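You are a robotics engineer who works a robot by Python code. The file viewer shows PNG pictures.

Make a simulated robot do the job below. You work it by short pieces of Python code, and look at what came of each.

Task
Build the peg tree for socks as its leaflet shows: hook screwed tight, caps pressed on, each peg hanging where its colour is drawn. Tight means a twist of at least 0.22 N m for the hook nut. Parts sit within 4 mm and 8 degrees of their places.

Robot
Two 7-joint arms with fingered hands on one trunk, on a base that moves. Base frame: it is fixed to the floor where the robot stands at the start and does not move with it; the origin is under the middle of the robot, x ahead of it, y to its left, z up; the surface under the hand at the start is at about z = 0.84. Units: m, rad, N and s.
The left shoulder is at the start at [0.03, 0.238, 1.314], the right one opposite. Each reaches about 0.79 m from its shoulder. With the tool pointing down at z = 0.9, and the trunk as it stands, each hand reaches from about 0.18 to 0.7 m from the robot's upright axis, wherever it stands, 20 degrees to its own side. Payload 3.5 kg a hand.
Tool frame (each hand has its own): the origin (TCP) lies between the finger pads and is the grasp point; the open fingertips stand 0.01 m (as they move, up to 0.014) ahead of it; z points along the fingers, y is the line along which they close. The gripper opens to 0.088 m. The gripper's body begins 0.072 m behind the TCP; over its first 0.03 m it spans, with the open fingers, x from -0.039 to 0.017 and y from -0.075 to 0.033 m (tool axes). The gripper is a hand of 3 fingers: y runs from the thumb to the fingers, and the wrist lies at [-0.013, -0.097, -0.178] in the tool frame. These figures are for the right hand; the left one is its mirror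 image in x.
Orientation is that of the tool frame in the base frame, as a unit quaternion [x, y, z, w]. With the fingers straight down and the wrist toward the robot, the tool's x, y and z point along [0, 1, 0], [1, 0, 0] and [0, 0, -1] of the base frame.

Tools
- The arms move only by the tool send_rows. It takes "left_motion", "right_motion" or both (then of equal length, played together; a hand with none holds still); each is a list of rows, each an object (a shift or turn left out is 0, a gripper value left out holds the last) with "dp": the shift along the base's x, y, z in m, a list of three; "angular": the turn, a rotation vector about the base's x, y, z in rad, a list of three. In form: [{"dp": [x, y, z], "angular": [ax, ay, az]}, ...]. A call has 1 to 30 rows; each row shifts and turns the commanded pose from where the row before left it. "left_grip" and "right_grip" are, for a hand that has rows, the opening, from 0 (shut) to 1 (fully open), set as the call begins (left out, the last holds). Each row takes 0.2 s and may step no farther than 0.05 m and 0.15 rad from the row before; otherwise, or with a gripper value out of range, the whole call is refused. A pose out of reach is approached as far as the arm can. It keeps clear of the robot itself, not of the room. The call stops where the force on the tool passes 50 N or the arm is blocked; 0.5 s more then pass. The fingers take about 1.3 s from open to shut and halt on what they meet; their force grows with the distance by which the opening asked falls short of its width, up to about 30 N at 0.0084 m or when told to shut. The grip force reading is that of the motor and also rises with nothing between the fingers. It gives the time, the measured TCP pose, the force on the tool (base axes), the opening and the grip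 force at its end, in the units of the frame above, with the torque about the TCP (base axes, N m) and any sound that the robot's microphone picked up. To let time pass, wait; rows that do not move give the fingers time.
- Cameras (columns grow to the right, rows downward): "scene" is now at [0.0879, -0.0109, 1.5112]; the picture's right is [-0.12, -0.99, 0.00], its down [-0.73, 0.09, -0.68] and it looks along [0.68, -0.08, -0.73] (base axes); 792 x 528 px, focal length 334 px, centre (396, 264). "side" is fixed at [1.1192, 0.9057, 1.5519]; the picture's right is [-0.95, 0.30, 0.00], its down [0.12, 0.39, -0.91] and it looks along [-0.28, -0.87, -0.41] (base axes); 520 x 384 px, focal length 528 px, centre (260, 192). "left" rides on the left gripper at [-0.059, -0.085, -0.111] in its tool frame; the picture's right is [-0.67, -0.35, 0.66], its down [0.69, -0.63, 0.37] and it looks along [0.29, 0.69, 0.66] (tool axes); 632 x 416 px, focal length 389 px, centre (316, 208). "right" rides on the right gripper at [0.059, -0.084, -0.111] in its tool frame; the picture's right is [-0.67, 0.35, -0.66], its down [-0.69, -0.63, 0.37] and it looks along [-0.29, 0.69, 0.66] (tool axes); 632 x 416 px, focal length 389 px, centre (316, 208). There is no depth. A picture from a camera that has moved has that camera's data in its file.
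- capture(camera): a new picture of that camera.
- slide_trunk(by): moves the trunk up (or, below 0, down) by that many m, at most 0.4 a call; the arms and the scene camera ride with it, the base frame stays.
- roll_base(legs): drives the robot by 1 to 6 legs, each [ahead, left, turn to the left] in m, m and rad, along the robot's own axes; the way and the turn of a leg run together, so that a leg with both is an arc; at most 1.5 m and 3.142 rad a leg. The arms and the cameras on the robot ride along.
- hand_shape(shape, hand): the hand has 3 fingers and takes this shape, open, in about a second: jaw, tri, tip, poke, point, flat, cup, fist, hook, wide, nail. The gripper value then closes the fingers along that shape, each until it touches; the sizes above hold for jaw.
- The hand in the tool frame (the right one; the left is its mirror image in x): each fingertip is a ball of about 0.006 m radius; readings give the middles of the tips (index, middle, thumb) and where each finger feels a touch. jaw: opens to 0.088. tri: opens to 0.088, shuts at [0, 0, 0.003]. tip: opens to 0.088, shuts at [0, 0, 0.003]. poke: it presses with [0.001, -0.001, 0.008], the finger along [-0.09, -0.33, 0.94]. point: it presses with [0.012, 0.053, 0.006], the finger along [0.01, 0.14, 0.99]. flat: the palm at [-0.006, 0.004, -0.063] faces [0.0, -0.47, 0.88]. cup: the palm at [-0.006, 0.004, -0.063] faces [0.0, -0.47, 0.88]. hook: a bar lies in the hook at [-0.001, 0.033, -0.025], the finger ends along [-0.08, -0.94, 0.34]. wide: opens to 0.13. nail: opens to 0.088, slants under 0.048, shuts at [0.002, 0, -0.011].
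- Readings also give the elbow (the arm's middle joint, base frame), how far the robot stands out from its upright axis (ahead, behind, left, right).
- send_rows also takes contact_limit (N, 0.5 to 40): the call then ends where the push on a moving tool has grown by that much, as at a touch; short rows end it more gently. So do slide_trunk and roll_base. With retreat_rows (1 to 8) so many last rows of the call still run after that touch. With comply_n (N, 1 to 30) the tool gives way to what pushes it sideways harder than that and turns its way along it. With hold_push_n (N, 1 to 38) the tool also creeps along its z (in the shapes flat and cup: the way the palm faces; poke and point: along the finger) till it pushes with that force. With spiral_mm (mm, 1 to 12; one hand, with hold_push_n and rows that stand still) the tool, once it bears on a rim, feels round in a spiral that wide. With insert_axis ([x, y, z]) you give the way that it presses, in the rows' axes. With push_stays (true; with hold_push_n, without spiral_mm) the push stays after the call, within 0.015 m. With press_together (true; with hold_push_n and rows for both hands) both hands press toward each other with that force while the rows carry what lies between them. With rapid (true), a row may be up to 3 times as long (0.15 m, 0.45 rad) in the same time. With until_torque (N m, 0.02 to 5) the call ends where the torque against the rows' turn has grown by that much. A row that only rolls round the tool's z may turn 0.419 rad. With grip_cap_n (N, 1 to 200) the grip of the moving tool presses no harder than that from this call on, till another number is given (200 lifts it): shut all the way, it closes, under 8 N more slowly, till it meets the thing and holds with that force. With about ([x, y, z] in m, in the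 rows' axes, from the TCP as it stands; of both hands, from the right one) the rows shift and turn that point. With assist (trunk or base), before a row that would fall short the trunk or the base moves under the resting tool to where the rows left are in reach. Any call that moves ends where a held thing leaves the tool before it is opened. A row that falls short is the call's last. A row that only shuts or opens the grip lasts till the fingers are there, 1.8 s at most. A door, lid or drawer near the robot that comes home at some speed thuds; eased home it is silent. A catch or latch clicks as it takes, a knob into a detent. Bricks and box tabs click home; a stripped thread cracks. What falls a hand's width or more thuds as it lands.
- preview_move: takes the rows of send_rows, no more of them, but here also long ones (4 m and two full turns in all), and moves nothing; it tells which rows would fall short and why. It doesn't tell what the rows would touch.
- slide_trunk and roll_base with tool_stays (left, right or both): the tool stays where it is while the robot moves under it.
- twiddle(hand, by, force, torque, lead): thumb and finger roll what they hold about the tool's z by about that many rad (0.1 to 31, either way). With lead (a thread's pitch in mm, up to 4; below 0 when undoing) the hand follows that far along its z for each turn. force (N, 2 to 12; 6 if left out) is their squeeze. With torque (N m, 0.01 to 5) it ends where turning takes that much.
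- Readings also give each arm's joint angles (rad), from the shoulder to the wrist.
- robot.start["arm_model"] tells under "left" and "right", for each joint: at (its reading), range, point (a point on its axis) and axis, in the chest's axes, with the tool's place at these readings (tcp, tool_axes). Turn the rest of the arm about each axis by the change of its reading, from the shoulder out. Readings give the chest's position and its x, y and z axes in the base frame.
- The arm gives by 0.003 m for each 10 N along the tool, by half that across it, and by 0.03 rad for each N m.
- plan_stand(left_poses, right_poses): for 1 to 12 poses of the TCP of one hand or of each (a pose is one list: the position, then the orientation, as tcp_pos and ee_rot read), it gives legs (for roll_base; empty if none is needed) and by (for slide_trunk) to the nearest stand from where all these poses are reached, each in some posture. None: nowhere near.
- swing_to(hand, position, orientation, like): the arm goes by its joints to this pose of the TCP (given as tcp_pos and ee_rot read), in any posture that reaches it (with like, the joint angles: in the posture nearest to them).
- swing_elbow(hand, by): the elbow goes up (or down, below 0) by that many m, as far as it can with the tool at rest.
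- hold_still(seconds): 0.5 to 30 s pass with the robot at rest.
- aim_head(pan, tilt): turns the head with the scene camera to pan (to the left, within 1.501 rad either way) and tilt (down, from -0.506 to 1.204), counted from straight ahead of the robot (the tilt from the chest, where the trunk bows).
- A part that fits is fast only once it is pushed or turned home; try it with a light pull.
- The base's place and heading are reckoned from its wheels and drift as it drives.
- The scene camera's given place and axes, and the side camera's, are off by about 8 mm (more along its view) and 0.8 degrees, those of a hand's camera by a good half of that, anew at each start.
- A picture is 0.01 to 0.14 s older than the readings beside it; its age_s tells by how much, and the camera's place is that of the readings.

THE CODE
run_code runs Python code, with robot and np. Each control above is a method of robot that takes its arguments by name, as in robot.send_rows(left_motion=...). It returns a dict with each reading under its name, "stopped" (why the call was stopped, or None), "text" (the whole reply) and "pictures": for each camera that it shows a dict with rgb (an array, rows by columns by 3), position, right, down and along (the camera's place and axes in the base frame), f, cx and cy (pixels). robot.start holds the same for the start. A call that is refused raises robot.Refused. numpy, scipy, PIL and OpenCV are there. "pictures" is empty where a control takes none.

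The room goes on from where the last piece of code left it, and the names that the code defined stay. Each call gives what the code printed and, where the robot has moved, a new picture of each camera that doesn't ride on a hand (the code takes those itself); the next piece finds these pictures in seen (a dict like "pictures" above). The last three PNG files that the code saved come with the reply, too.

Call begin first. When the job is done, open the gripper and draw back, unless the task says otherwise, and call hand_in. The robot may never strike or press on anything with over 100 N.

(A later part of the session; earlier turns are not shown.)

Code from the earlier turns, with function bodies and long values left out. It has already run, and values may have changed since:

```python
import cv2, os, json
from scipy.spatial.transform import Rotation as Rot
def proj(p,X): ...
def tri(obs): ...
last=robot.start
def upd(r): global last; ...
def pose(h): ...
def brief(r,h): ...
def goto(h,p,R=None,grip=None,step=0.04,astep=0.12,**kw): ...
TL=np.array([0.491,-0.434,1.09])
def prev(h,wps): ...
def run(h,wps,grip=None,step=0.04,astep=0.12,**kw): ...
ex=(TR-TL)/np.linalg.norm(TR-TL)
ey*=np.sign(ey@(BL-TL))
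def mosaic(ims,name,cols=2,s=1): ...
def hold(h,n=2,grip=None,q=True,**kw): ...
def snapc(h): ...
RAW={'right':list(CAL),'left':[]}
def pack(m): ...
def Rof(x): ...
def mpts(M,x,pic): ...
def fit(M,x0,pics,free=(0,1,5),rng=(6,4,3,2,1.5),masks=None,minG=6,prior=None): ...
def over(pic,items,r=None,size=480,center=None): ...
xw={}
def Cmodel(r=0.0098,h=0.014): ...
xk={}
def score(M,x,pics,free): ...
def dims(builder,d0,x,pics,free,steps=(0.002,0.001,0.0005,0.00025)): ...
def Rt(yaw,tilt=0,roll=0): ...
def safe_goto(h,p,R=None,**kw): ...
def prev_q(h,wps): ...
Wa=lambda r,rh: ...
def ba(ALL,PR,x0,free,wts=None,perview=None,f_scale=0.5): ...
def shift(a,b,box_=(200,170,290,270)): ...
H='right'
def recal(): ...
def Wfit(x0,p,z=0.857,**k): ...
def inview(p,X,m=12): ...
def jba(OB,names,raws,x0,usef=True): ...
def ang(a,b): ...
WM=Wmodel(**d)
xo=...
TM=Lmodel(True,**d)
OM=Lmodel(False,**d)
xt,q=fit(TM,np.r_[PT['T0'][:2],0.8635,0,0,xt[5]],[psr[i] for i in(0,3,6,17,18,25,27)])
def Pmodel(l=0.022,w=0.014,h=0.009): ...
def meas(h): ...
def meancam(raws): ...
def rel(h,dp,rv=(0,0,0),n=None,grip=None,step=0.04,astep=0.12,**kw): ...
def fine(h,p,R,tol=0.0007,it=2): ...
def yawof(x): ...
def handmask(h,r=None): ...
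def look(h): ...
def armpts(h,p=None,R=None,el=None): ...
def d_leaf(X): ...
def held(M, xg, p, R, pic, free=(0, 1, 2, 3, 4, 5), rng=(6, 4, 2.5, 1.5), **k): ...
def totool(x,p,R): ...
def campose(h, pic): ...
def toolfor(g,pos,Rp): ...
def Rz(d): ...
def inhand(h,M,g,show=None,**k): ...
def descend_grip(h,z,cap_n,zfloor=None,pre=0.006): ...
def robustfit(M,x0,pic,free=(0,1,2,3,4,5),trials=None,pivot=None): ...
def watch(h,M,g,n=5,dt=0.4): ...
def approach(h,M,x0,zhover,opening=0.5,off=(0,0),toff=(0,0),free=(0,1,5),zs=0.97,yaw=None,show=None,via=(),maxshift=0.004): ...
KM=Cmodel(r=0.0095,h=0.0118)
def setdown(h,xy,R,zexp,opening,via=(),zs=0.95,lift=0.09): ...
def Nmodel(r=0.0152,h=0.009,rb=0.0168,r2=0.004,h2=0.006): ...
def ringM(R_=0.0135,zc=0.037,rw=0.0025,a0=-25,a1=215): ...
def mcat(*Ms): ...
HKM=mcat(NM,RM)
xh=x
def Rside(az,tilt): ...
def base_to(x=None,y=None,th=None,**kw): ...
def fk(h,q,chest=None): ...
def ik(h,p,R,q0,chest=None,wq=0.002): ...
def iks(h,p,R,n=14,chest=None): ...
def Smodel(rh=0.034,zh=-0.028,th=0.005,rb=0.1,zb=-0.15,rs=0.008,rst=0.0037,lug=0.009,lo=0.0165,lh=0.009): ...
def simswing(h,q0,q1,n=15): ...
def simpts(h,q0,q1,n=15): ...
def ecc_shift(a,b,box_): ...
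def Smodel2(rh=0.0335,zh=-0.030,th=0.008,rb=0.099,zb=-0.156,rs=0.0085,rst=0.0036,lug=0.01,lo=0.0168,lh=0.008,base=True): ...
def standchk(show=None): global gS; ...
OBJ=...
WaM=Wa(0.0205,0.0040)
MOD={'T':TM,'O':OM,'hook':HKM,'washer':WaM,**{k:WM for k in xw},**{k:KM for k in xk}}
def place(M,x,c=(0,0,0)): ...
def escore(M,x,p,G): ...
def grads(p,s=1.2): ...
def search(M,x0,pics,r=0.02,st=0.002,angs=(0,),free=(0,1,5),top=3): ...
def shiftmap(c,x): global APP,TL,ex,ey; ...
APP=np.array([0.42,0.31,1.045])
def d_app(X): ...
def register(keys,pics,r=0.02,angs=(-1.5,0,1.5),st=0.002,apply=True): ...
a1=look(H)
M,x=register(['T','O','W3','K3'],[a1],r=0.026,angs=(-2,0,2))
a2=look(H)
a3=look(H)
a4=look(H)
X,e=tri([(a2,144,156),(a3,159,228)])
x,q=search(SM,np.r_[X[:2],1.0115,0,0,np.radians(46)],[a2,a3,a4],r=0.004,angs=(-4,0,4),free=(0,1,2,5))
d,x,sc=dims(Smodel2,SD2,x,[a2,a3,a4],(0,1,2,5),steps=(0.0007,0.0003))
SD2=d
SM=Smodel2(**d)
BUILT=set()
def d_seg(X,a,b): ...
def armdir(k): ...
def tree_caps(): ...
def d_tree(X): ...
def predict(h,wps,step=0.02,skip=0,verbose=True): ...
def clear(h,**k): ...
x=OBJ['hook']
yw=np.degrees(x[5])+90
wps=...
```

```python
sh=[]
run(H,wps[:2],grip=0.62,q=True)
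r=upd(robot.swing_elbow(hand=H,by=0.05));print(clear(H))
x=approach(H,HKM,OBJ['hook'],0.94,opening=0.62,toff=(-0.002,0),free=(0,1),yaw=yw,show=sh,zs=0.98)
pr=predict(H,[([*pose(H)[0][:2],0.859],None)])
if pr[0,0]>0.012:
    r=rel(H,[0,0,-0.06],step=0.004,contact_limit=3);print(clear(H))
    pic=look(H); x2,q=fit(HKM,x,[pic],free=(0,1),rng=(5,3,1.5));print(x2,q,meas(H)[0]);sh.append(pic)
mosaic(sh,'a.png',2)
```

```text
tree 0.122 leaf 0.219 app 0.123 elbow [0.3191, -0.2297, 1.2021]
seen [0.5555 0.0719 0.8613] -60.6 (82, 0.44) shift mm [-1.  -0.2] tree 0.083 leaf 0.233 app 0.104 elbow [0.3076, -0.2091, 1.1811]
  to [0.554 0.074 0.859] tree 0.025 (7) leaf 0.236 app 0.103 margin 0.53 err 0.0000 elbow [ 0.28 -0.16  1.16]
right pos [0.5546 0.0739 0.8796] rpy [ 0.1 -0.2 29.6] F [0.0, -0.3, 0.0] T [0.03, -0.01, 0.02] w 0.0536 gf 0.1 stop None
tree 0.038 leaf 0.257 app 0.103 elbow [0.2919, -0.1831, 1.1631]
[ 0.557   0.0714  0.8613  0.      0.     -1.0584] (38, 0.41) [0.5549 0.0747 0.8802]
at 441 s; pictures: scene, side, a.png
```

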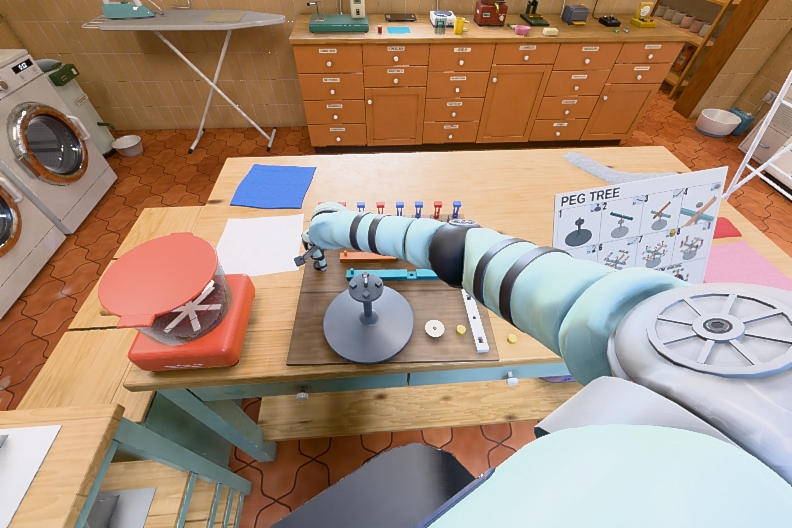

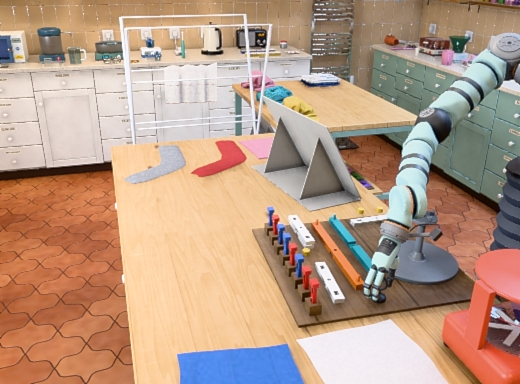

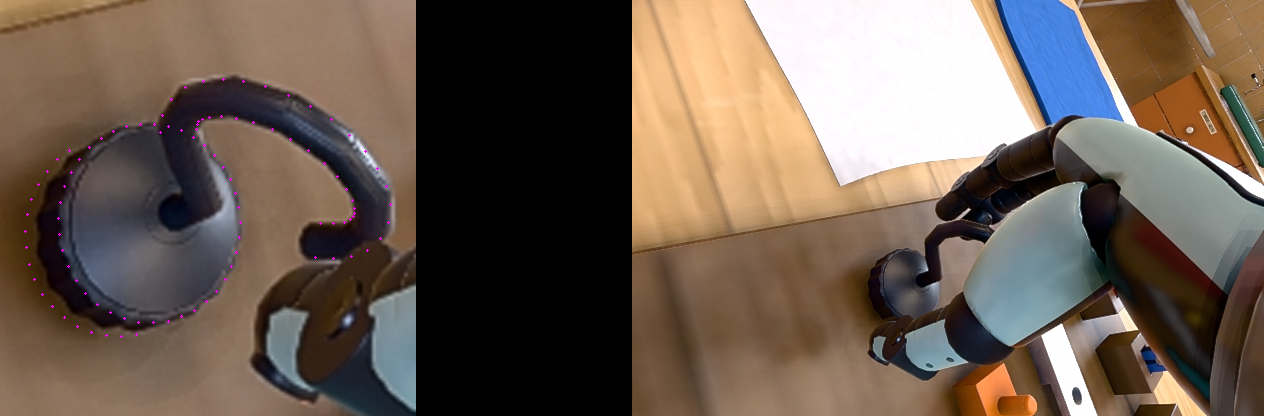

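```python
rel(H,[0.0006,-0.001,0],q=True)
descend_grip(H,0.8595,12,zfloor=True)
rel(H,[0,0,0.012],step=0.006,q=True); rel(H,[0,0,0.12],step=0.025);print(clear(H))
assert last['right_grip_width']>0.02
setdown(H,[0.445,-0.352],Rt(-15),0.8515,0.6,via=[([0.57,-0.15,0.99],Rt(0))],lift=0.10,zs=0.96)
pic=look(H)
x,q=search(HKM,[0.445,-0.354,0.8537,0,0,np.radians(-105)],[pic],r=0.004,angs=(-8,0,8));print(x,q,np.degrees(x[5]));OBJ['hook']=x
mosaic([pic,over(pic,[(HKM,x)],size=416)],'a.png',2)
```

```text
down at 0.8586 touch
right pos [0.5555 0.0748 0.859 ] rpy [ 0.1 -0.4 29.6] F [0.2, -0.4, 0.0] T [-0.01, -0.01, -0.04] w 0.0311 gf 0.1 stop None
[None, [-0.0058, 0.0195, 0.0102], None]
right pos [0.5544 0.074  0.9912] rpy [-0.2 -0.1 29.6] F [0.4, 0.1, -0.2] T [-0.01, -0.02, -0.01] w 0.0216 gf 11.7 stop None
tree 0.120 leaf 0.223 app 0.118 elbow [0.3157, -0.228, 1.2041]
tree 0.182 leaf 0.034 app 0.453 elbow [0.1893, -0.5201, 1.2962]
tree 0.159 leaf 0.037 app 0.453 elbow [0.1873, -0.5055, 1.2171]
set at [0.4461, -0.3545, 0.8501] True
[ 0.4418 -0.3594  0.8537  0.      0.     -1.7406] (80, 0.41) -99.72753664732491
at 461 s; pictures: scene, side, a.png
```

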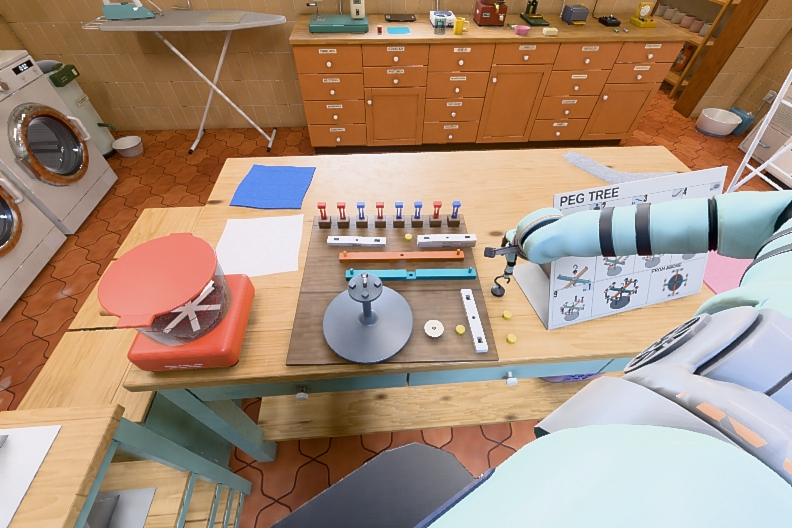

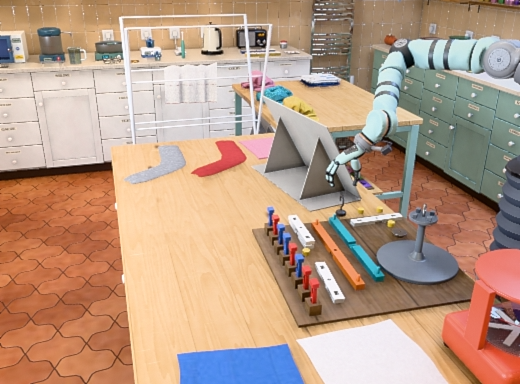

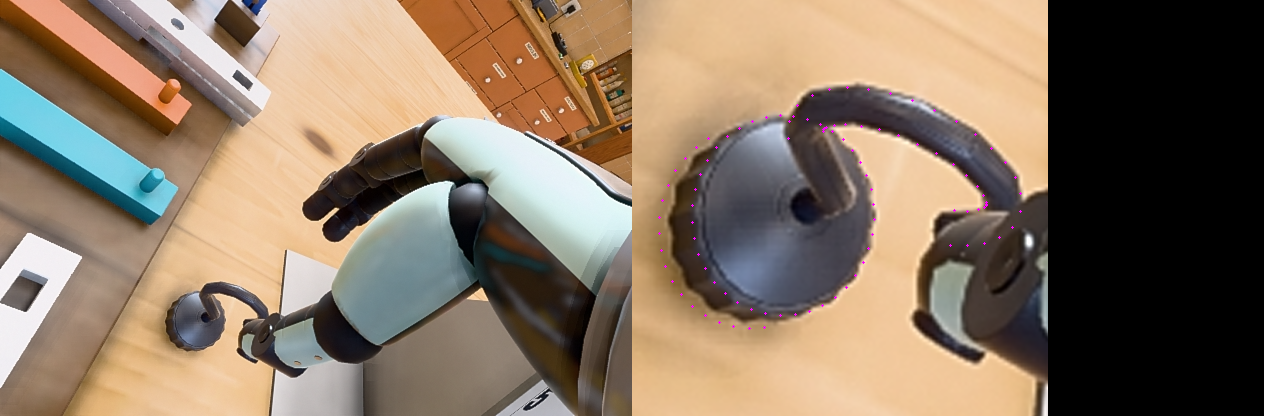

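```python
def descend_grip(h,z,cap_n,zfloor=None,pre=0.006,up=0.0009):
    z0=meas(h)[0][2]
    if z0-z-pre>0.001:
        r=rel(h,[0,0,-(z0-z-pre)],step=0.004,q=True,contact_limit=4)
        if r['stopped']: brief(r,h); raise RuntimeError('early touch')
    z0=meas(h)[0][2]
    r=rel(h,[0,0,-(z0-z)-(0.004 if zfloor else 0)],step=0.0016,q=True,contact_limit=2.5)
    z1=meas(h)[0][2]; print('down at',round(z1,4),'touch' if r['stopped'] else 'free')
    if r['stopped'] and z1>z+0.003: raise RuntimeError('early touch')
    if r['stopped']: rel(h,[0,0,up],q=True)
    for k in range(4):
        r=hold(h,1,0.0,grip_cap_n=cap_n)
        if r[h+'_gripper_force']>0.6*cap_n: break
    brief(r,h); print(r.get(h+'_touch'))
    if r[h+'_gripper_force']<0.5*cap_n: raise RuntimeError('no grip')
    return r
OFF=0.038
x=OBJ['T'];gp=x[:3]+Rof(x).apply([-OFF,0,0]);print(gp,yawof(x))
C=OBJ['S'][:3].copy();TH=np.degrees(OBJ['S'][5])
tp=C+Rz(TH+90).apply([-OFF,0,0])
wps=[([0.47,-0.3,1.0],Rt(-10)),([gp[0],gp[1],0.98],Rt(yawof(x))),([gp[0],gp[1],0.859],Rt(yawof(x))),([gp[0],gp[1],1.05],Rt(yawof(x))),([tp[0],tp[1],1.05],Rt(TH)),([tp[0],tp[1],0.992],Rt(TH))]
predict(H,wps)
sh=[]
x=approach(H,TM,OBJ['T'],0.89,opening=0.45,off=(-OFF,0),show=sh,zs=0.98,via=wps[:1])
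mosaic([RAW[H][-1],sh[0]],'a.png',2)
```

```text
[ 0.5012 -0.1934  0.8635] -4.041766031926514
  to [ 0.47 -0.3   1.  ] tree 0.166 (6) leaf 0.048 app 0.411 margin 0.51 err 0.0000 elbow [ 0.21 -0.5   1.28]
  to [ 0.501 -0.193  0.98 ] tree 0.087 (6) leaf 0.098 app 0.311 margin 0.54 err 0.0000 elbow [ 0.26 -0.44  1.21]
  to [ 0.501 -0.193  0.859] tree 0.021 (6) leaf 0.145 app 0.307 margin 0.71 err 0.0000 elbow [ 0.24 -0.41  1.15]
  to [ 0.501 -0.193  1.05 ] tree 0.024 (6) leaf 0.147 app 0.307 margin 0.58 err 0.0000 elbow [ 0.26 -0.45  1.25]
  to [ 0.41  -0.071  1.05 ] tree 0.055 (0) leaf 0.191 app 0.238 margin 0.41 err 0.0000 elbow [ 0.27 -0.42  1.23]
  to [ 0.41  -0.071  0.992] tree 0.013 (0) leaf 0.182 app 0.234 margin 0.44 err 0.0000 elbow [ 0.26 -0.42  1.2 ]
seen [ 0.5045 -0.1555  0.8635] 85.8 (156, 0.28) shift mm [0.6 0.1] tree 0.027 leaf 0.149 app 0.306 elbow [0.2434, -0.4195, 1.1683]
at 465 s; pictures: scene, side, a.png
```

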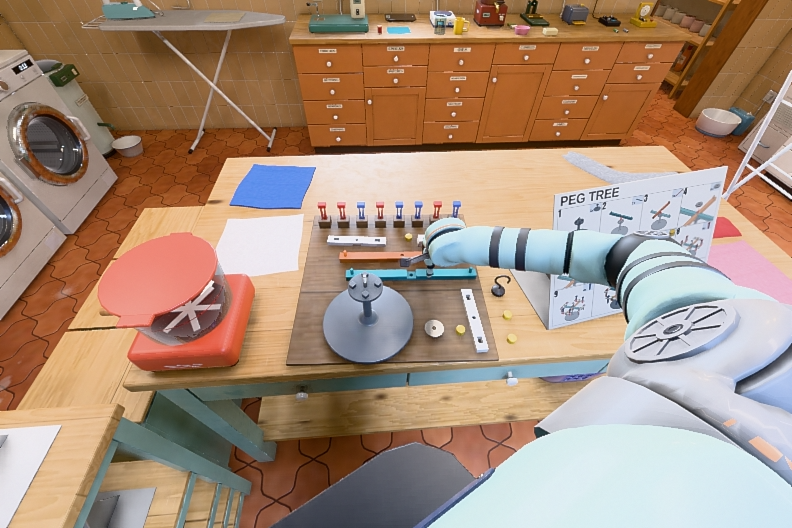

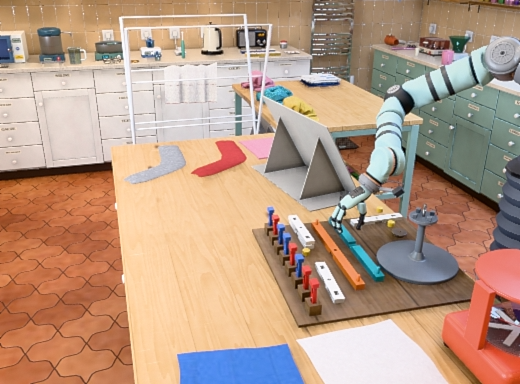

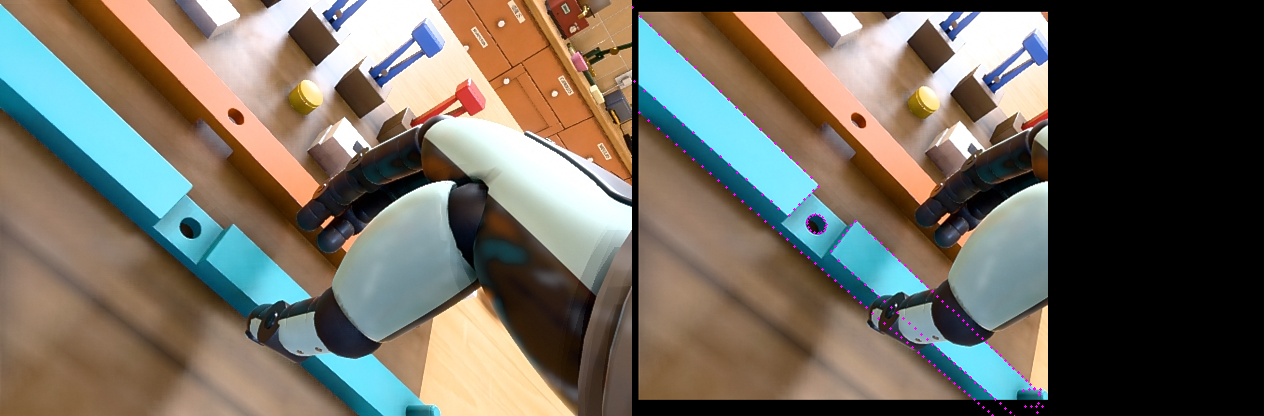

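```python
descend_grip(H,0.8595,14,zfloor=True)
g=totool(x,*meas(H)); sh=[]
g,pic,x_=inhand(H,TM,g,sh)
rel(H,[0,0,0.02],step=0.007)
g=watch(H,TM,g,4,0.6)
g,pic,x_=inhand(H,TM,g,sh)
mosaic(sh,'a.png',2)
```

```text
down at 0.8592 touch
right pos [ 0.5014 -0.1949  0.8596] rpy [-0.1 -0.1 -4. ] F [0.2, 0.7, 0.2] T [-0.04, -0.02, -0.04] w 0.0175 gf 13.9 stop None
[[0.0042, 0.009, 0.0035], [-0.0096, 0.0089, 0.0034], [0.0005, -0.0124, 0.0017]]
in hand [ 0.0383 -0.0011 -0.004 ] pose [ 0.5034 -0.1552  0.8637] [ 0.6  0.2 85.2] (138, 0.19)
right pos [ 0.5012 -0.1945  0.879 ] rpy [-0.2 -0.1 -3.8] F [0.1, 0.1, -0.8] T [-0.03, -0.01, 0.02] w 0.0167 gf 14.4 stop None
   [38.8 -0.7  0.8] [ 0.9  5.2 86. ] (136, 0.13) 0.0167 14.0
   [38.8 -0.7  0.7] [ 1.   5.1 86. ] (136, 0.15) 0.0167 14.3
   [39.  -1.2  0. ] [ 0.8  6.  85.4] (139, 0.13) 0.0166 13.8
   [39.1 -1.2 -0.3] [ 1.6  3.8 87. ] (138, 0.19) 0.0163 14.1
in hand [0.0394 0.     0.0007] pose [ 0.5039 -0.1548  0.8779] [ 0.9  5.1 85.2] (137, 0.15)
at 475 s; pictures: scene, side, a.png
```

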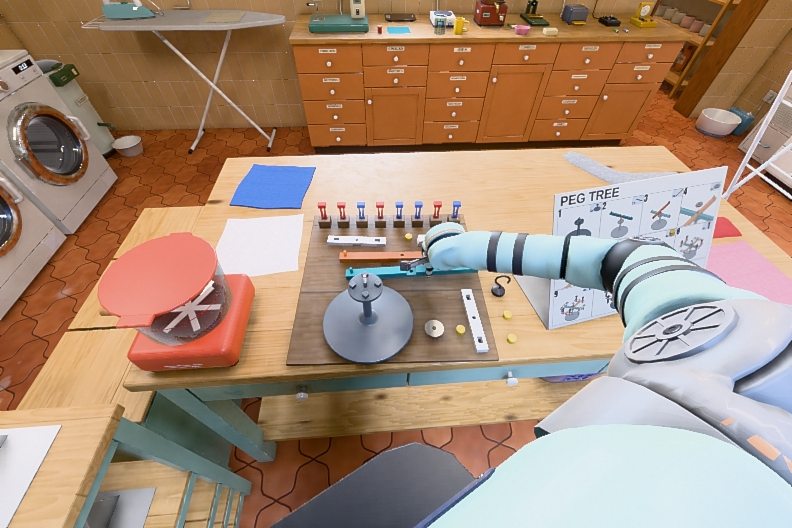

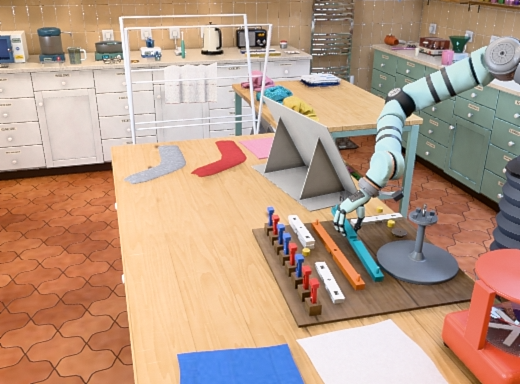

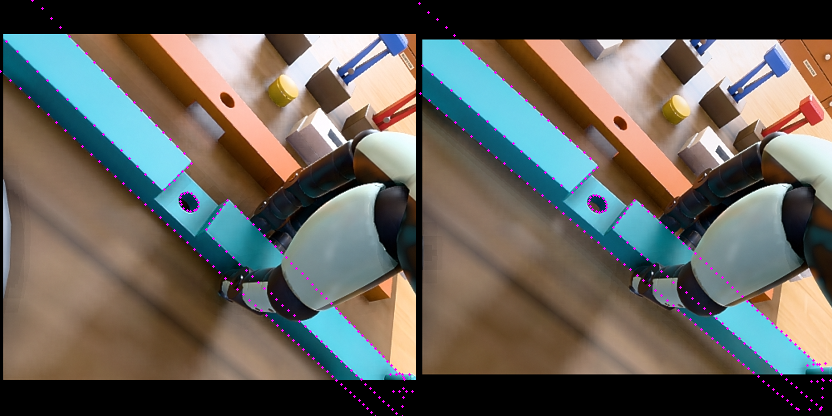

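```python
hold(H,1,0.0,grip_cap_n=12.5)
rel(H,[0,0,0.02],step=0.007)
g=watch(H,TM,g,5,0.6)
```

```text
right pos [ 0.5018 -0.194   0.9005] rpy [-0.2 -0.1 -3.8] F [0.4, -0.1, -1.3] T [-0.06, 0.02, 0.02] w 0.0161 gf 12.1 stop None
   [39.2  0.4  0.3] [ 0.9  5.7 84.1] (138, 0.17) 0.0165 12.4
   [39.2  0.4  0.4] [ 0.9  5.9 84.1] (135, 0.14) 0.0165 12.1
   [39.3  0.3  0.3] [ 0.8  5.9 84.1] (136, 0.15) 0.0164 12.6
   [38.8 -0.9  0.6] [ 0.7  6.1 85.7] (141, 0.15) 0.0161 12.6
   [38.9 -0.9  0.6] [ 0.7  6.2 85.7] (141, 0.17) 0.0161 12.1
at 479 s; pictures: scene, side
```

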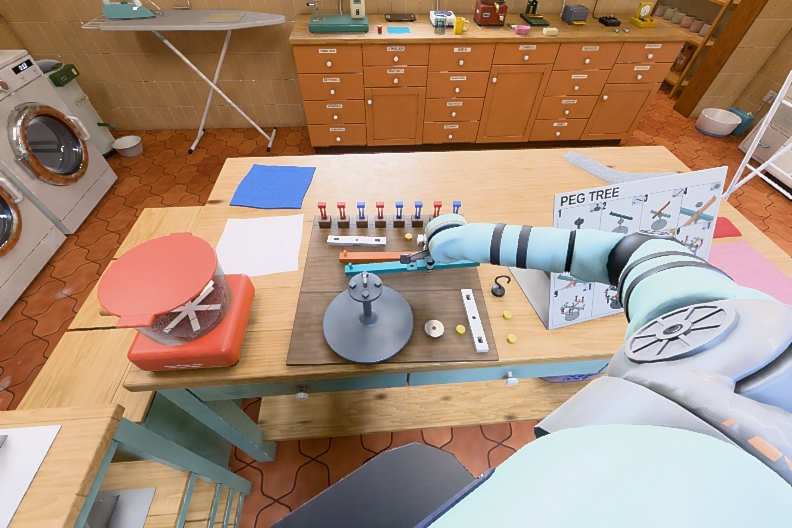

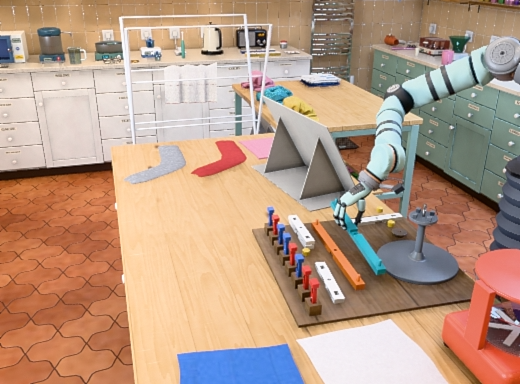

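```python
def hullmask(pic,M,x,base=None,dil=5):
    X=Rof(x).apply(M[0])+x[:3];X=X[(X-pic['position'])@pic['along']>0.02];uv=proj(pic,X).astype(np.int32)
    m=np.zeros(pic['rgb'].shape[:2],np.uint8);cv2.fillConvexPoly(m,cv2.convexHull(uv),255);m=cv2.dilate(m,np.ones((2*dil+1,2*dil+1),np.uint8))
    b=pic['mask'] if base is None else base
    return np.where(m>0,0,b).astype(np.uint8)
def x_of(g,cp): return np.r_[cp[0]+cp[1].apply(g[0]),(cp[1]*g[1]).as_euler('xyz')]
def seeboth(h,M,g,tkeys,tfree=(0,1),hfit=None):
    pic=look(h);cp=campose(h,pic)
    x,q=(hfit(pic,x_of(g,cp),cp) if hfit else robustfit(M,x_of(g,cp),pic,pivot=cp[0]));g=totool(x,*cp)
    c=OBJ['S'][:3].copy();TMd=mcat(*[place(MOD[k],OBJ[k],c) for k in tkeys])
    xt_,qt=fit(TMd,np.r_[c,0,0,0],[pic],free=tfree,rng=(6,4,2.5,1.5),masks=[hullmask(pic,M,x)])
    return pic,cp,x,q,g,TMd,xt_,qt
def align(h,M,g,ref,tpos,Rp,tkeys,n=3,tol=0.0005,atol=0.9,show=None,hfit=None,usetarget=True,rot=(1,1,1)):
    # bring the part's point ref to tpos (map), with the part's orientation Rp
    for k in range(n+1):
        pic,cp,x,q,g,TMd,xt_,qt=seeboth(h,M,g,tkeys,hfit=hfit)
        d=xt_[:3]-OBJ['S'][:3]
        if not usetarget or qt[0]<25 or qt[1]>0.5 or np.linalg.norm(d)>0.003: print('   (target fit not used)');d=np.zeros(3)
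        pr=x[:3]+Rof(x).apply(ref);e=np.asarray(tpos)+d-pr;rv=(Rp*Rof(x).inv()).as_rotvec()*np.array(rot)
        print('  err mm',(e*1000).round(1),'deg',np.degrees(rv).round(1),'held',q,'target',(d[:2]*1000).round(1),qt,'in hand',(g[0]*1000).round(1))
        if q[1]>0.6: raise RuntimeError('bad held fit')
        if (np.linalg.norm(e[:2])<tol and np.degrees(np.abs(rv)).max()<atol) or k==n: break
        dp=pr+e+Rot.from_rotvec(rv).apply(cp[0]-pr)-cp[0]
        r=rel(h,dp,rv,q=True,step=0.01,astep=0.05)
    if show is not None: show+= [pic,over(pic,[(M,x),(TMd,xt_)],size=416,r=110,center=pr)]
    return g,x,e
ZH=0.9810; ZT=ZH+0.0155
p0,R0=pose(H);xw_=x_of(g,(p0,R0))
pp,R=toolfor(g,[xw_[0],xw_[1],1.062],Rz(86))
pp2,R2=toolfor(g,[C[0],C[1],1.062],Rz(TH+90))
run(H,[(pp,R),(pp2,R2)],step=0.02,astep=0.08);print(clear(H))
sh=[]
g,x,e=align(H,TM,g,[0,0,-0.0155],[C[0],C[1],1.0165],Rz(TH+90),['S'],show=sh)
mosaic(sh,'a.png',2)
```

```text
right pos [ 0.4107 -0.0696  1.0571] rpy [ 5.9 -0.7 44.3] F [-0.2, 0.9, -0.8] T [-0.04, -0.02, 0.0] w 0.0156 gf 12.9 stop None
tree 0.062 leaf 0.197 app 0.240 elbow [0.2682, -0.4351, 1.2334]
  err mm [  0.9  -1.7 -27.1] deg [2.5 1.9 1.4] held (144, 0.2) target [1.1 0.8] (236, 0.41) in hand [39.3  0.   3.2]
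  err mm [-0.8 -0.2  1.2] deg [ 0.1 -0.2  0.2] held (144, 0.23) target [0.5 0.2] (153, 0.39) in hand [39.3 -0.2  3.1]
  err mm [ 0.6  0.7 -1.5] deg [ 0.3  0.  -0.2] held (142, 0.23) target [1.  0.9] (153, 0.43) in hand [39.3 -0.1  3.4]
  err mm [ 0.6 -0.1  0.2] deg [ 0.   0.2 -0.1] held (142, 0.23) target [ 0.6 -0.1] (145, 0.37) in hand [39.4 -0.1  3.6]
at 486 s; pictures: scene, side, a.png
```

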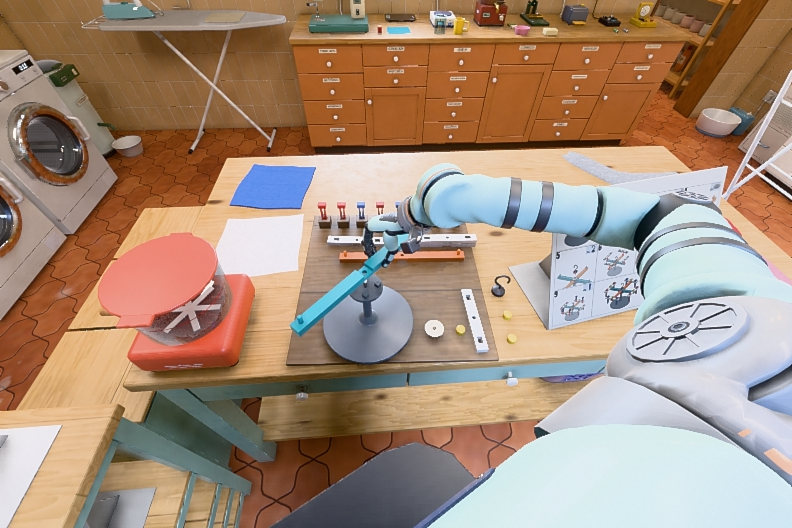

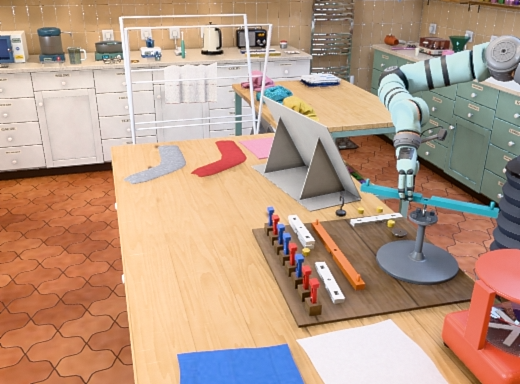

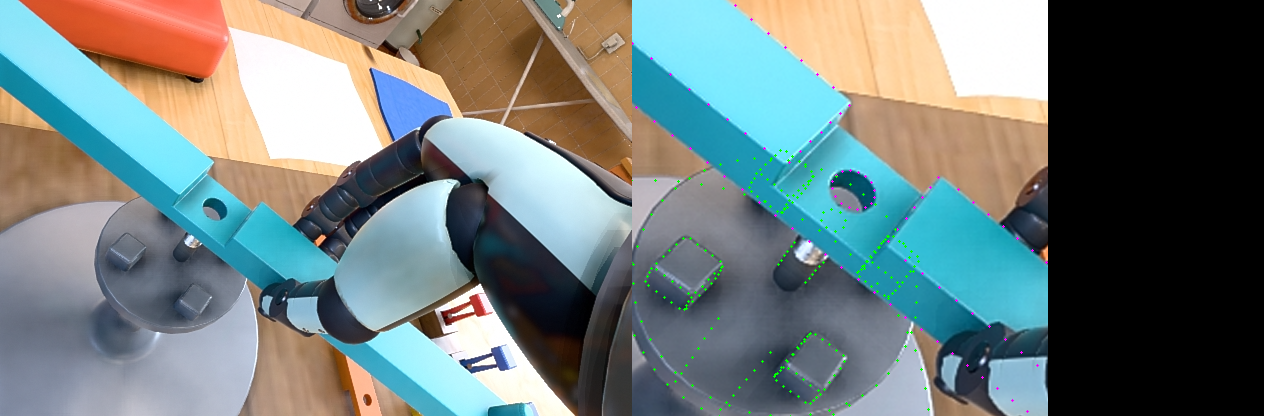

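```python
def lower(h,M,g,ref,steps,tkeys,show=None,lim=3.0,maxlag=0.0025,hfit=None):
    for dz in steps:
        r=rel(h,[0,0,-dz],step=0.003,q=True,contact_limit=lim)
        g0=g;pic=look(h);cp=campose(h,pic)
        x,q=(hfit(pic,x_of(g,cp),cp) if hfit else robustfit(M,x_of(g,cp),pic,pivot=cp[0]));g=totool(x,*cp)
        pr=x[:3]+Rof(x).apply(ref);lag=(g0[0]+g0[1].apply(ref))[2]-(g[0]+g[1].apply(ref))[2]
        print('  ref',pr,'deg',np.degrees(x[3:]).round(1),'lag mm %.1f'%(lag*1000),q,'F',last[h+'_force'],'STOP' if r['stopped'] else '',r.get('sound',''))
        if r['stopped'] or lag>maxlag: break
    if show is not None: show+=[pic,over(pic,[(M,x)],size=416,r=110,center=pr)]
    return g,x,r
sh=[]
rel(H,[0.0005,0,0],q=True)
g,x,r=lower(H,TM,g,[0,0,-0.0155],[0.011,0.011],['S'],sh)
mosaic(sh,'a.png',2)
```

```text
ref [ 0.3858 -0.0438  1.0036] deg [ -1.    2.3 134.4] lag mm -1.6 (146, 0.19) F [0.5, 0.7, -1.5]  
  ref [ 0.3852 -0.0445  0.9927] deg [ -1.1   1.4 134.8] lag mm 0.8 (147, 0.2) F [-0.1, -0.4, -0.9]
at 490 s; pictures: scene, side, a.png
```

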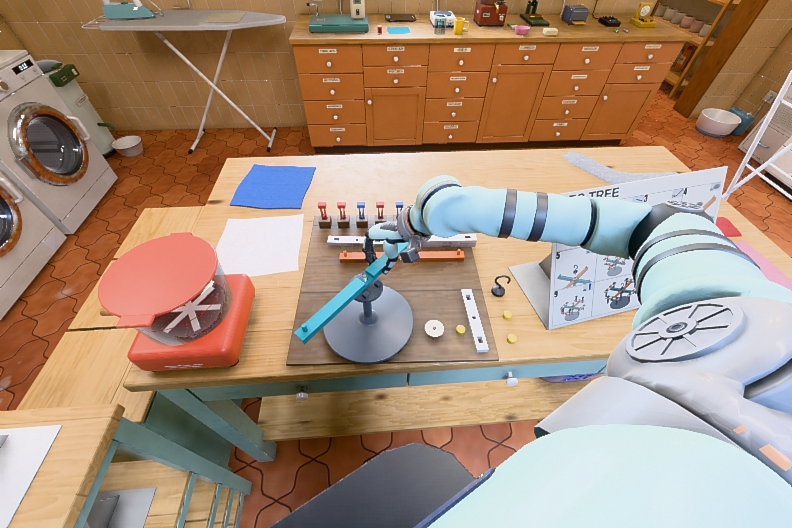

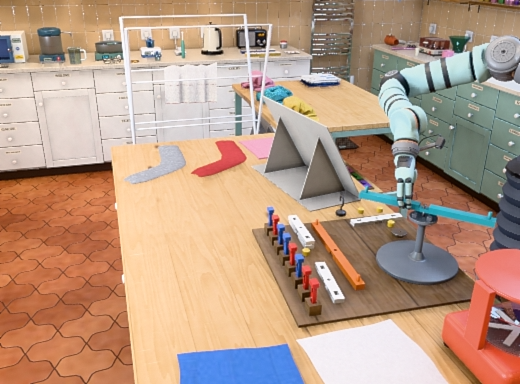

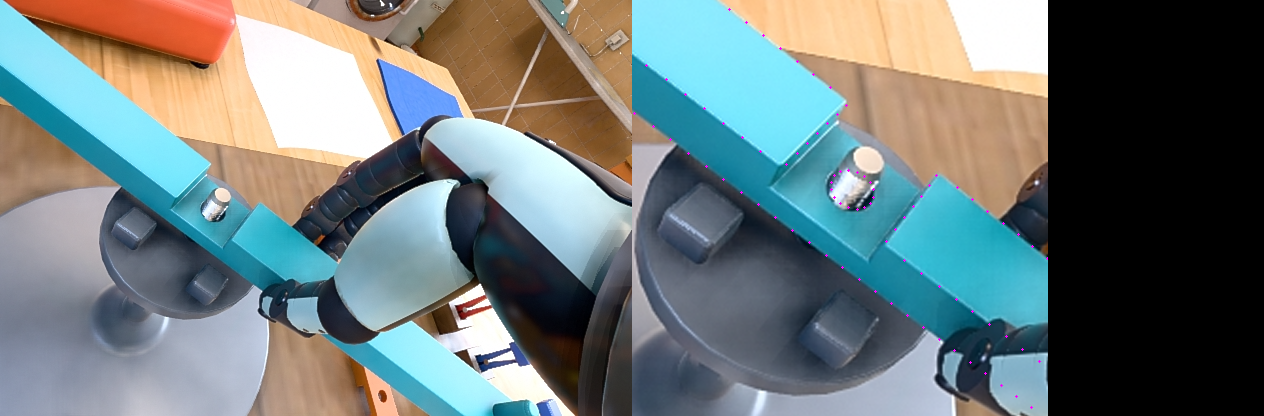

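```python
sh=[]
g,x,r=lower(H,TM,g,[0,0,-0.0155],[0.007,0.005,0.002],['S'],sh,lim=2.5,maxlag=0.002)
mosaic(sh,'a.png',2)
```

```text
ref [ 0.3847 -0.0447  0.9857] deg [  0.3   3.5 134.5] lag mm -1.5 (145, 0.14) F [0.2, 0.6, -0.9]  
  ref [ 0.3864 -0.0435  0.9819] deg [  0.4   2.7 135.1] lag mm 0.6 (147, 0.13) F [-0.8, -0.4, -0.1]  
  ref [ 0.3838 -0.0436  0.9801] deg [  0.3   0.9 135.1] lag mm 1.3 (144, 0.13) F [0.0, -0.8, -0.6]
at 493 s; pictures: scene, side, a.png
```

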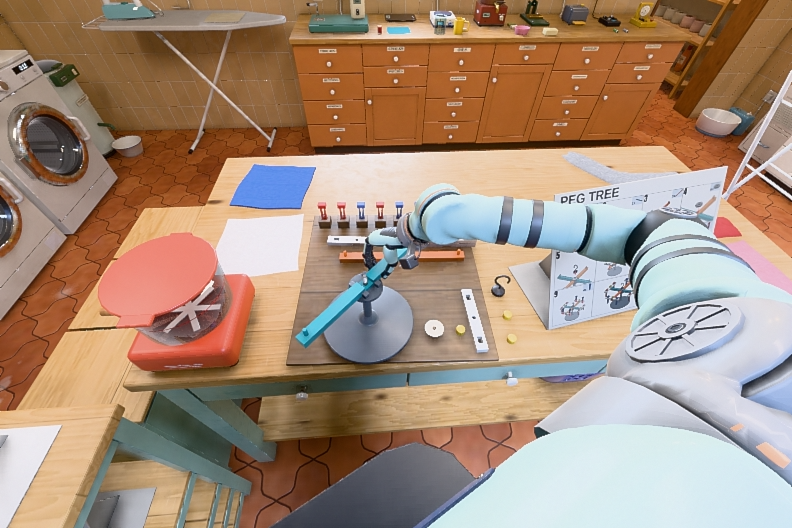

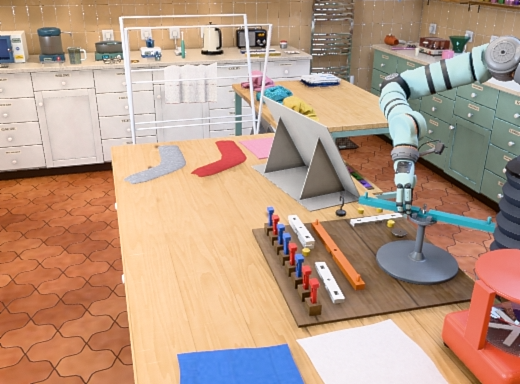

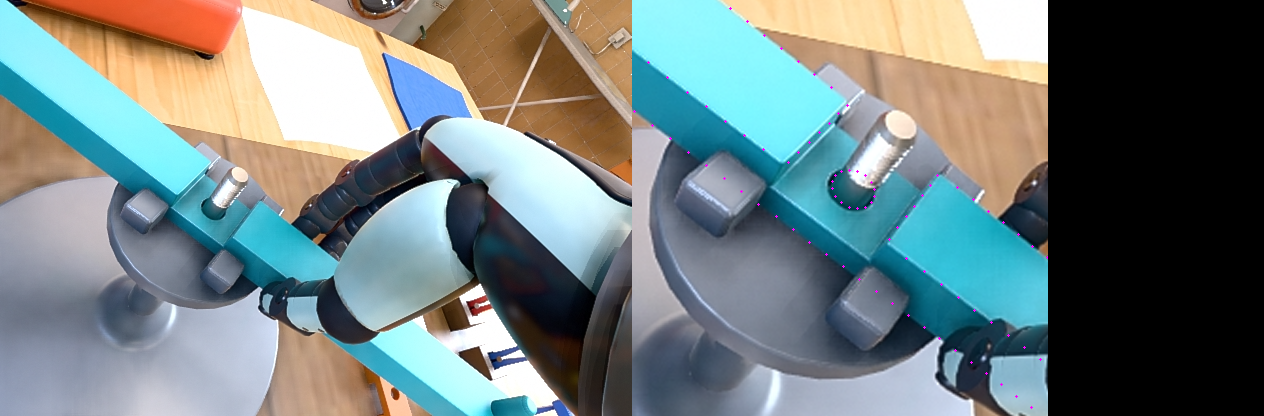

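```python
hold(H,3,0.45,q=False)
rel(H,[0,0,0.02],step=0.007,q=True); rel(H,[0,0,0.06],step=0.02,q=True)
pic=look(H)
x,q=fit(TM,np.r_[C[:2],ZT,0,0,np.radians(TH+90)],[pic],free=range(6),rng=(5,3,1.5));print(x,np.degrees(x[3:]),q);OBJ['T']=x
BUILT|={'arm1','arm3'}
mosaic([pic,over(pic,[(TM,x)],size=416)],'a.png',2)
x=OBJ['O'];gp=x[:3]+Rof(x).apply([-OFF,0,0]);print(gp,yawof(x))
for of in(0.038,0.05,0.06):
    gp=x[:3]+Rof(x).apply([-of,0,0])
    predict(H,[([gp[0],gp[1],1.07],Rt(yawof(x))),([gp[0],gp[1],0.859],Rt(yawof(x)))])
```

```text
right pos [ 0.4135 -0.0707  0.992 ] rpy [ 9.6 -1.4 45.8] F [-0.2, -0.6, -0.3] T [0.01, 0.0, 0.0] w 0.0399 gf 0.0 stop None
[ 0.3847 -0.0436  0.9943  0.004  -0.0001  2.3504] [  0.2295  -0.0078 134.6703] (159, 0.02)
[ 0.5621 -0.1773  0.8635] -3.8814216685053395
  to [ 0.562 -0.177  1.07 ] tree 0.069 (2) leaf 0.182 app 0.260 margin 0.48 err 0.0000 elbow [ 0.29 -0.41  1.25]
  to [ 0.562 -0.177  0.859] tree -0.018 (6) leaf 0.139 app 0.295 margin 0.86 err 0.0000 elbow [ 0.27 -0.36  1.15]
  to [ 0.561 -0.189  1.07 ] tree 0.070 (2) leaf 0.181 app 0.262 margin 0.48 err 0.0000 elbow [ 0.28 -0.42  1.25]
  to [ 0.561 -0.189  0.859] tree -0.025 (6) leaf 0.134 app 0.307 margin 0.85 err 0.0000 elbow [ 0.27 -0.37  1.15]
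  to [ 0.561 -0.199  1.07 ] tree 0.069 (0) leaf 0.180 app 0.263 margin 0.48 err 0.0000 elbow [ 0.28 -0.43  1.26]
  to [ 0.561 -0.199  0.859] tree -0.030 (6) leaf 0.130 app 0.316 margin 0.84 err 0.0000 elbow [ 0.26 -0.38  1.15]
at 497 s; pictures: scene, side, a.png
```

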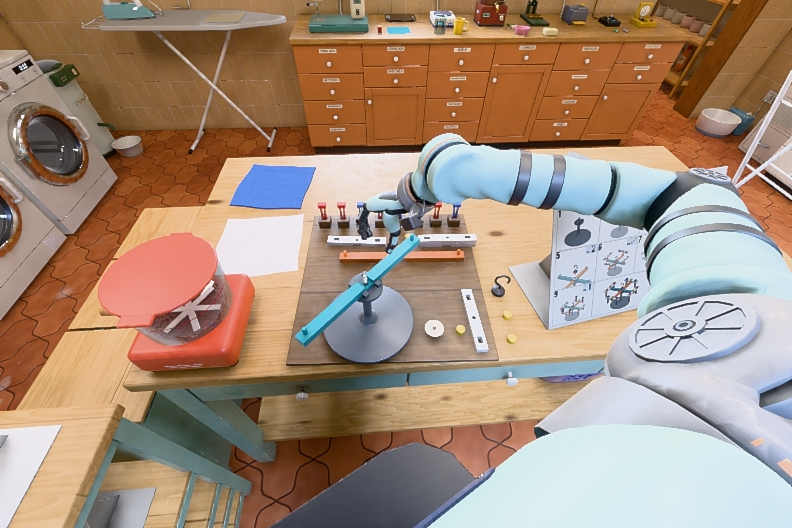

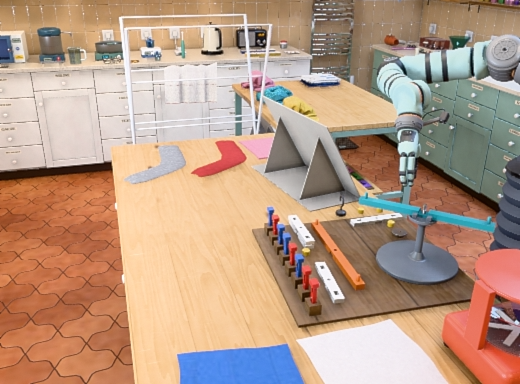

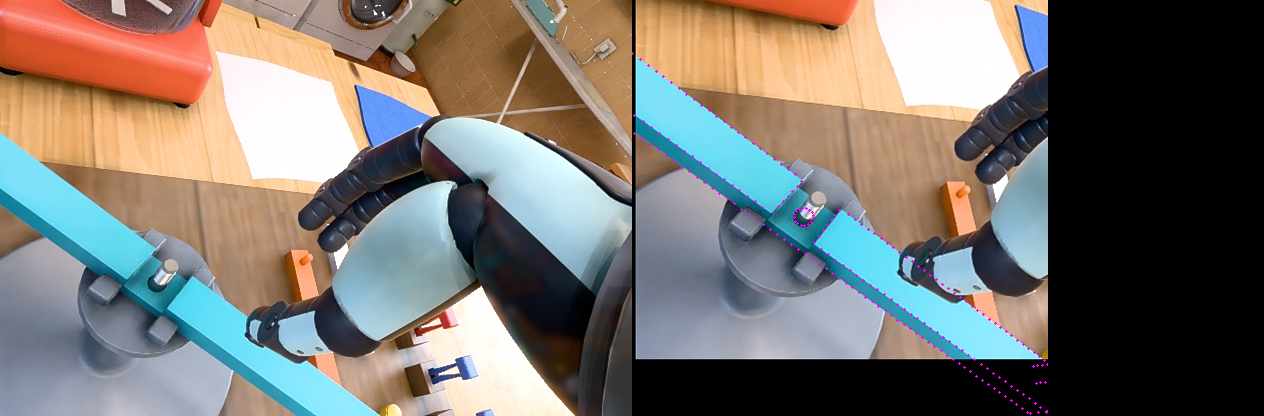

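```python
def static(h,p,R,q0=(0.6,0.7,-0.9,1.7,1.0,-1.9,1.9),chest=None):
    q,e,mg,el=ik(h,np.array(p,float),R,np.array(q0),chest);a=armpts(h,np.array(p,float),R,el)
    # also the way straight up
    m=min(d_tree(c+[0,0,dz])-r for c,r in a for dz in np.arange(0,0.2,0.01))
    return 'tree %.3f leaf %.3f margin %.2f err %.4f elbow %s'%(m,min(d_leaf(c)-r for c,r in a),mg,e,el.round(2))
B0=set(BUILT);BUILT.clear();BUILT|={'arm0','arm2'}
x=OBJ['O'];gp=x[:3]+Rof(x).apply([-OFF,0,0]);print('O',static(H,[*gp[:2],0.859],Rt(-4)))
BUILT|={'arm1','arm3'}
for yw in(60,75,90,105): print('washer',yw,static(H,[*OBJ['washer'][:2],0.861],Rt(yw)))
BUILT|={'hook'}
low=(np.array(last['chest position'])+[0.02,0.01,-0.1],np.array(last['chest axes']).T)
for k in('W3','W2','W4'):
    x=OBJ[k];y_=yawof(x) if k!='W4' else 90+np.degrees(x[5]);gp=x[:3]+Rz(y_+90).apply([-0.028,0,0]);print(k,static(H,gp,Rt(y_)),'| low',static(H,gp,Rt(y_),chest=low))
BUILT|={'white0','white1','white2','white3'}
for k,ys in dict(K1=(-10,20),K2=(-10,10),K3=(40,70,90),K4=(60,90)).items():
    for y_ in ys: print(k,y_,static(H,OBJ[k][:3],Rt(y_)),'| low',static(H,OBJ[k][:3],Rt(y_),chest=low))
BUILT.clear();BUILT|=B0
```

```text
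O tree 0.045 leaf 0.141 margin 1.19 err 0.0000 elbow [ 0.27 -0.36  1.15]
washer 60 tree 0.026 leaf 0.142 margin 0.60 err 0.0001 elbow [ 0.24 -0.47  1.24]
washer 75 tree 0.019 leaf 0.124 margin 0.71 err 0.0002 elbow [ 0.13 -0.47  1.11]
washer 90 tree 0.013 leaf 0.112 margin 0.81 err 0.0001 elbow [ 0.12 -0.43  1.07]
washer 105 tree 0.009 leaf 0.109 margin 0.90 err 0.0001 elbow [ 0.13 -0.4   1.05]
W3 tree 0.018 leaf 0.283 margin 0.17 err 0.0087 elbow [ 0.29 -0.15  1.17] | low tree 0.005 leaf 0.159 margin 0.98 err 0.0000 elbow [ 0.33 -0.25  1.08]
W2 tree 0.037 leaf 0.064 margin 0.95 err 0.0001 elbow [ 0.27 -0.39  1.17] | low tree 0.037 leaf 0.044 margin 1.13 err 0.0001 elbow [ 0.27 -0.44  1.11]
W4 tree 0.090 leaf 0.010 margin 0.82 err 0.0001 elbow [ 0.26 -0.45  1.27] | low tree 0.090 leaf 0.010 margin 0.66 err 0.0001 elbow [ 0.13 -0.41  0.96]
K1 -10 tree 0.079 leaf 0.062 margin 0.42 err 0.0001 elbow [ 0.15 -0.53  1.24] | low tree 0.079 leaf 0.062 margin 0.09 err 0.0001 elbow [ 0.19 -0.51  1.26]
K1 20 tree 0.104 leaf 0.064 margin 0.52 err 0.0001 elbow [ 0.14 -0.54  1.26] | low tree 0.104 leaf 0.064 margin 0.20 err 0.0002 elbow [ 0.18 -0.51  1.29]
K2 -10 tree 0.049 leaf 0.038 margin 0.59 err 0.0001 elbow [ 0.16 -0.53  1.23] | low tree 0.049 leaf 0.038 margin 0.26 err 0.0001 elbow [ 0.19 -0.51  1.26]
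K2 10 tree 0.088 leaf 0.030 margin 0.64 err 0.0001 elbow [ 0.15 -0.53  1.24] | low tree 0.088 leaf 0.030 margin 0.32 err 0.0001 elbow [ 0.19 -0.51  1.27]
K3 40 tree 0.000 leaf 0.141 margin 0.18 err 0.0060 elbow [ 0.31 -0.25  1.17] | low tree 0.000 leaf 0.094 margin 0.98 err 0.0001 elbow [ 0.3  -0.34  1.06]
K3 70 tree 0.055 leaf 0.124 margin 0.16 err 0.0359 elbow [ 0.31 -0.25  1.18] | low tree 0.042 leaf 0.112 margin 0.48 err 0.0003 elbow [ 0.33 -0.28  1.09]
K3 90 tree 0.062 leaf 0.126 margin 0.16 err 0.0573 elbow [ 0.31 -0.25  1.18] | low tree 0.052 leaf 0.126 margin 0.16 err 0.0176 elbow [ 0.35 -0.25  1.13]
K4 60 tree -0.007 leaf 0.105 margin 0.61 err 0.0001 elbow [ 0.22 -0.49  1.26] | low tree -0.007 leaf 0.105 margin 0.29 err 0.0002 elbow [ 0.21 -0.5   1.25]
K4 90 tree -0.021 leaf 0.068 margin 0.82 err 0.0001 elbow [ 0.1  -0.47  1.09] | low tree -0.021 leaf 0.068 margin 0.50 err 0.0001 elbow [ 0.09 -0.41  0.95]
at 497 s; pictures: none, as the robot has not moved
```

```python
x=OBJ['T'].copy();x[2]=ZT-0.001;x[3:5]=0
gp=x[:3]+Rof(x).apply([-OFF-0.001,0,0]);R=Rt(np.degrees(x[5])-90)
goto(H,[gp[0],gp[1],1.012],R,grip=0.45,q=True,step=0.015);fine(H,[gp[0],gp[1],1.012],R)
descend_grip(H,0.9912,12.5)
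g=totool(x,*meas(H));g,pic,x_=inhand(H,TM,g)
# lift while leaning the hand, so that the sag does not jam the hole
ax=Rof(x).apply([0,-1,0])
r=rel(H,[0,0,0.005],ax*np.radians(4),n=4,contact_limit=4);g,pic,x_=inhand(H,TM,g)
for k in range(4):
    r=rel(H,[0,0,0.009],step=0.003,contact_limit=4,q=True);g=watch(H,TM,g,1,0.2);print(last['right_force'],r['stopped'])
    if r['stopped']: break
mosaic([RAW[H][-1]],'a.png',1)
```

```text
down at 0.9902 free
right pos [ 0.4117 -0.0714  0.9904] rpy [ 0.   0.5 44.6] F [-1.2, 0.4, -0.2] T [0.04, -0.01, -0.04] w 0.0191 gf 12.2 stop None
[[0.0048, 0.011, 0.003], [-0.0097, 0.0099, 0.0036], [0.0, -0.0122, 0.0013]]
in hand [ 0.0379  0.0015 -0.0045] pose [ 0.3842 -0.0442  0.9948] [  0.6   0.4 132.9] (135, 0.19)
right pos [ 0.4116 -0.0718  0.9976] rpy [ 4.1  0.6 44.6] F [0.0, -0.6, -1.5] T [-0.06, 0.02, -0.01] w 0.0164 gf 12.6 stop None
in hand [0.0379 0.0067 0.003 ] pose [ 0.3887 -0.0408  0.9965] [-11.3  -2.5 131.9] (58, 0.33)
   [39.5  2.1  1.8] [  1.    5.  132.1] (146, 0.22) 0.0163 12.6
[-0.6, -0.2, -0.5] None
   [39.5  2.1  2.6] [  1.    6.1 132. ] (142, 0.24) 0.0163 12.4
[-0.6, 0.5, -0.5] None
   [39.8  2.1  4.3] [  1.2   8.5 132. ] (147, 0.25) 0.0164 12.2
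[-0.4, 0.8, -0.2] None
   [39.6  1.9  5. ] [  0.7   9.3 132. ] (146, 0.19) 0.0158 12.3
[-0.1, -0.8, -1.1] None
at 511 s; pictures: scene, side, a.png
```

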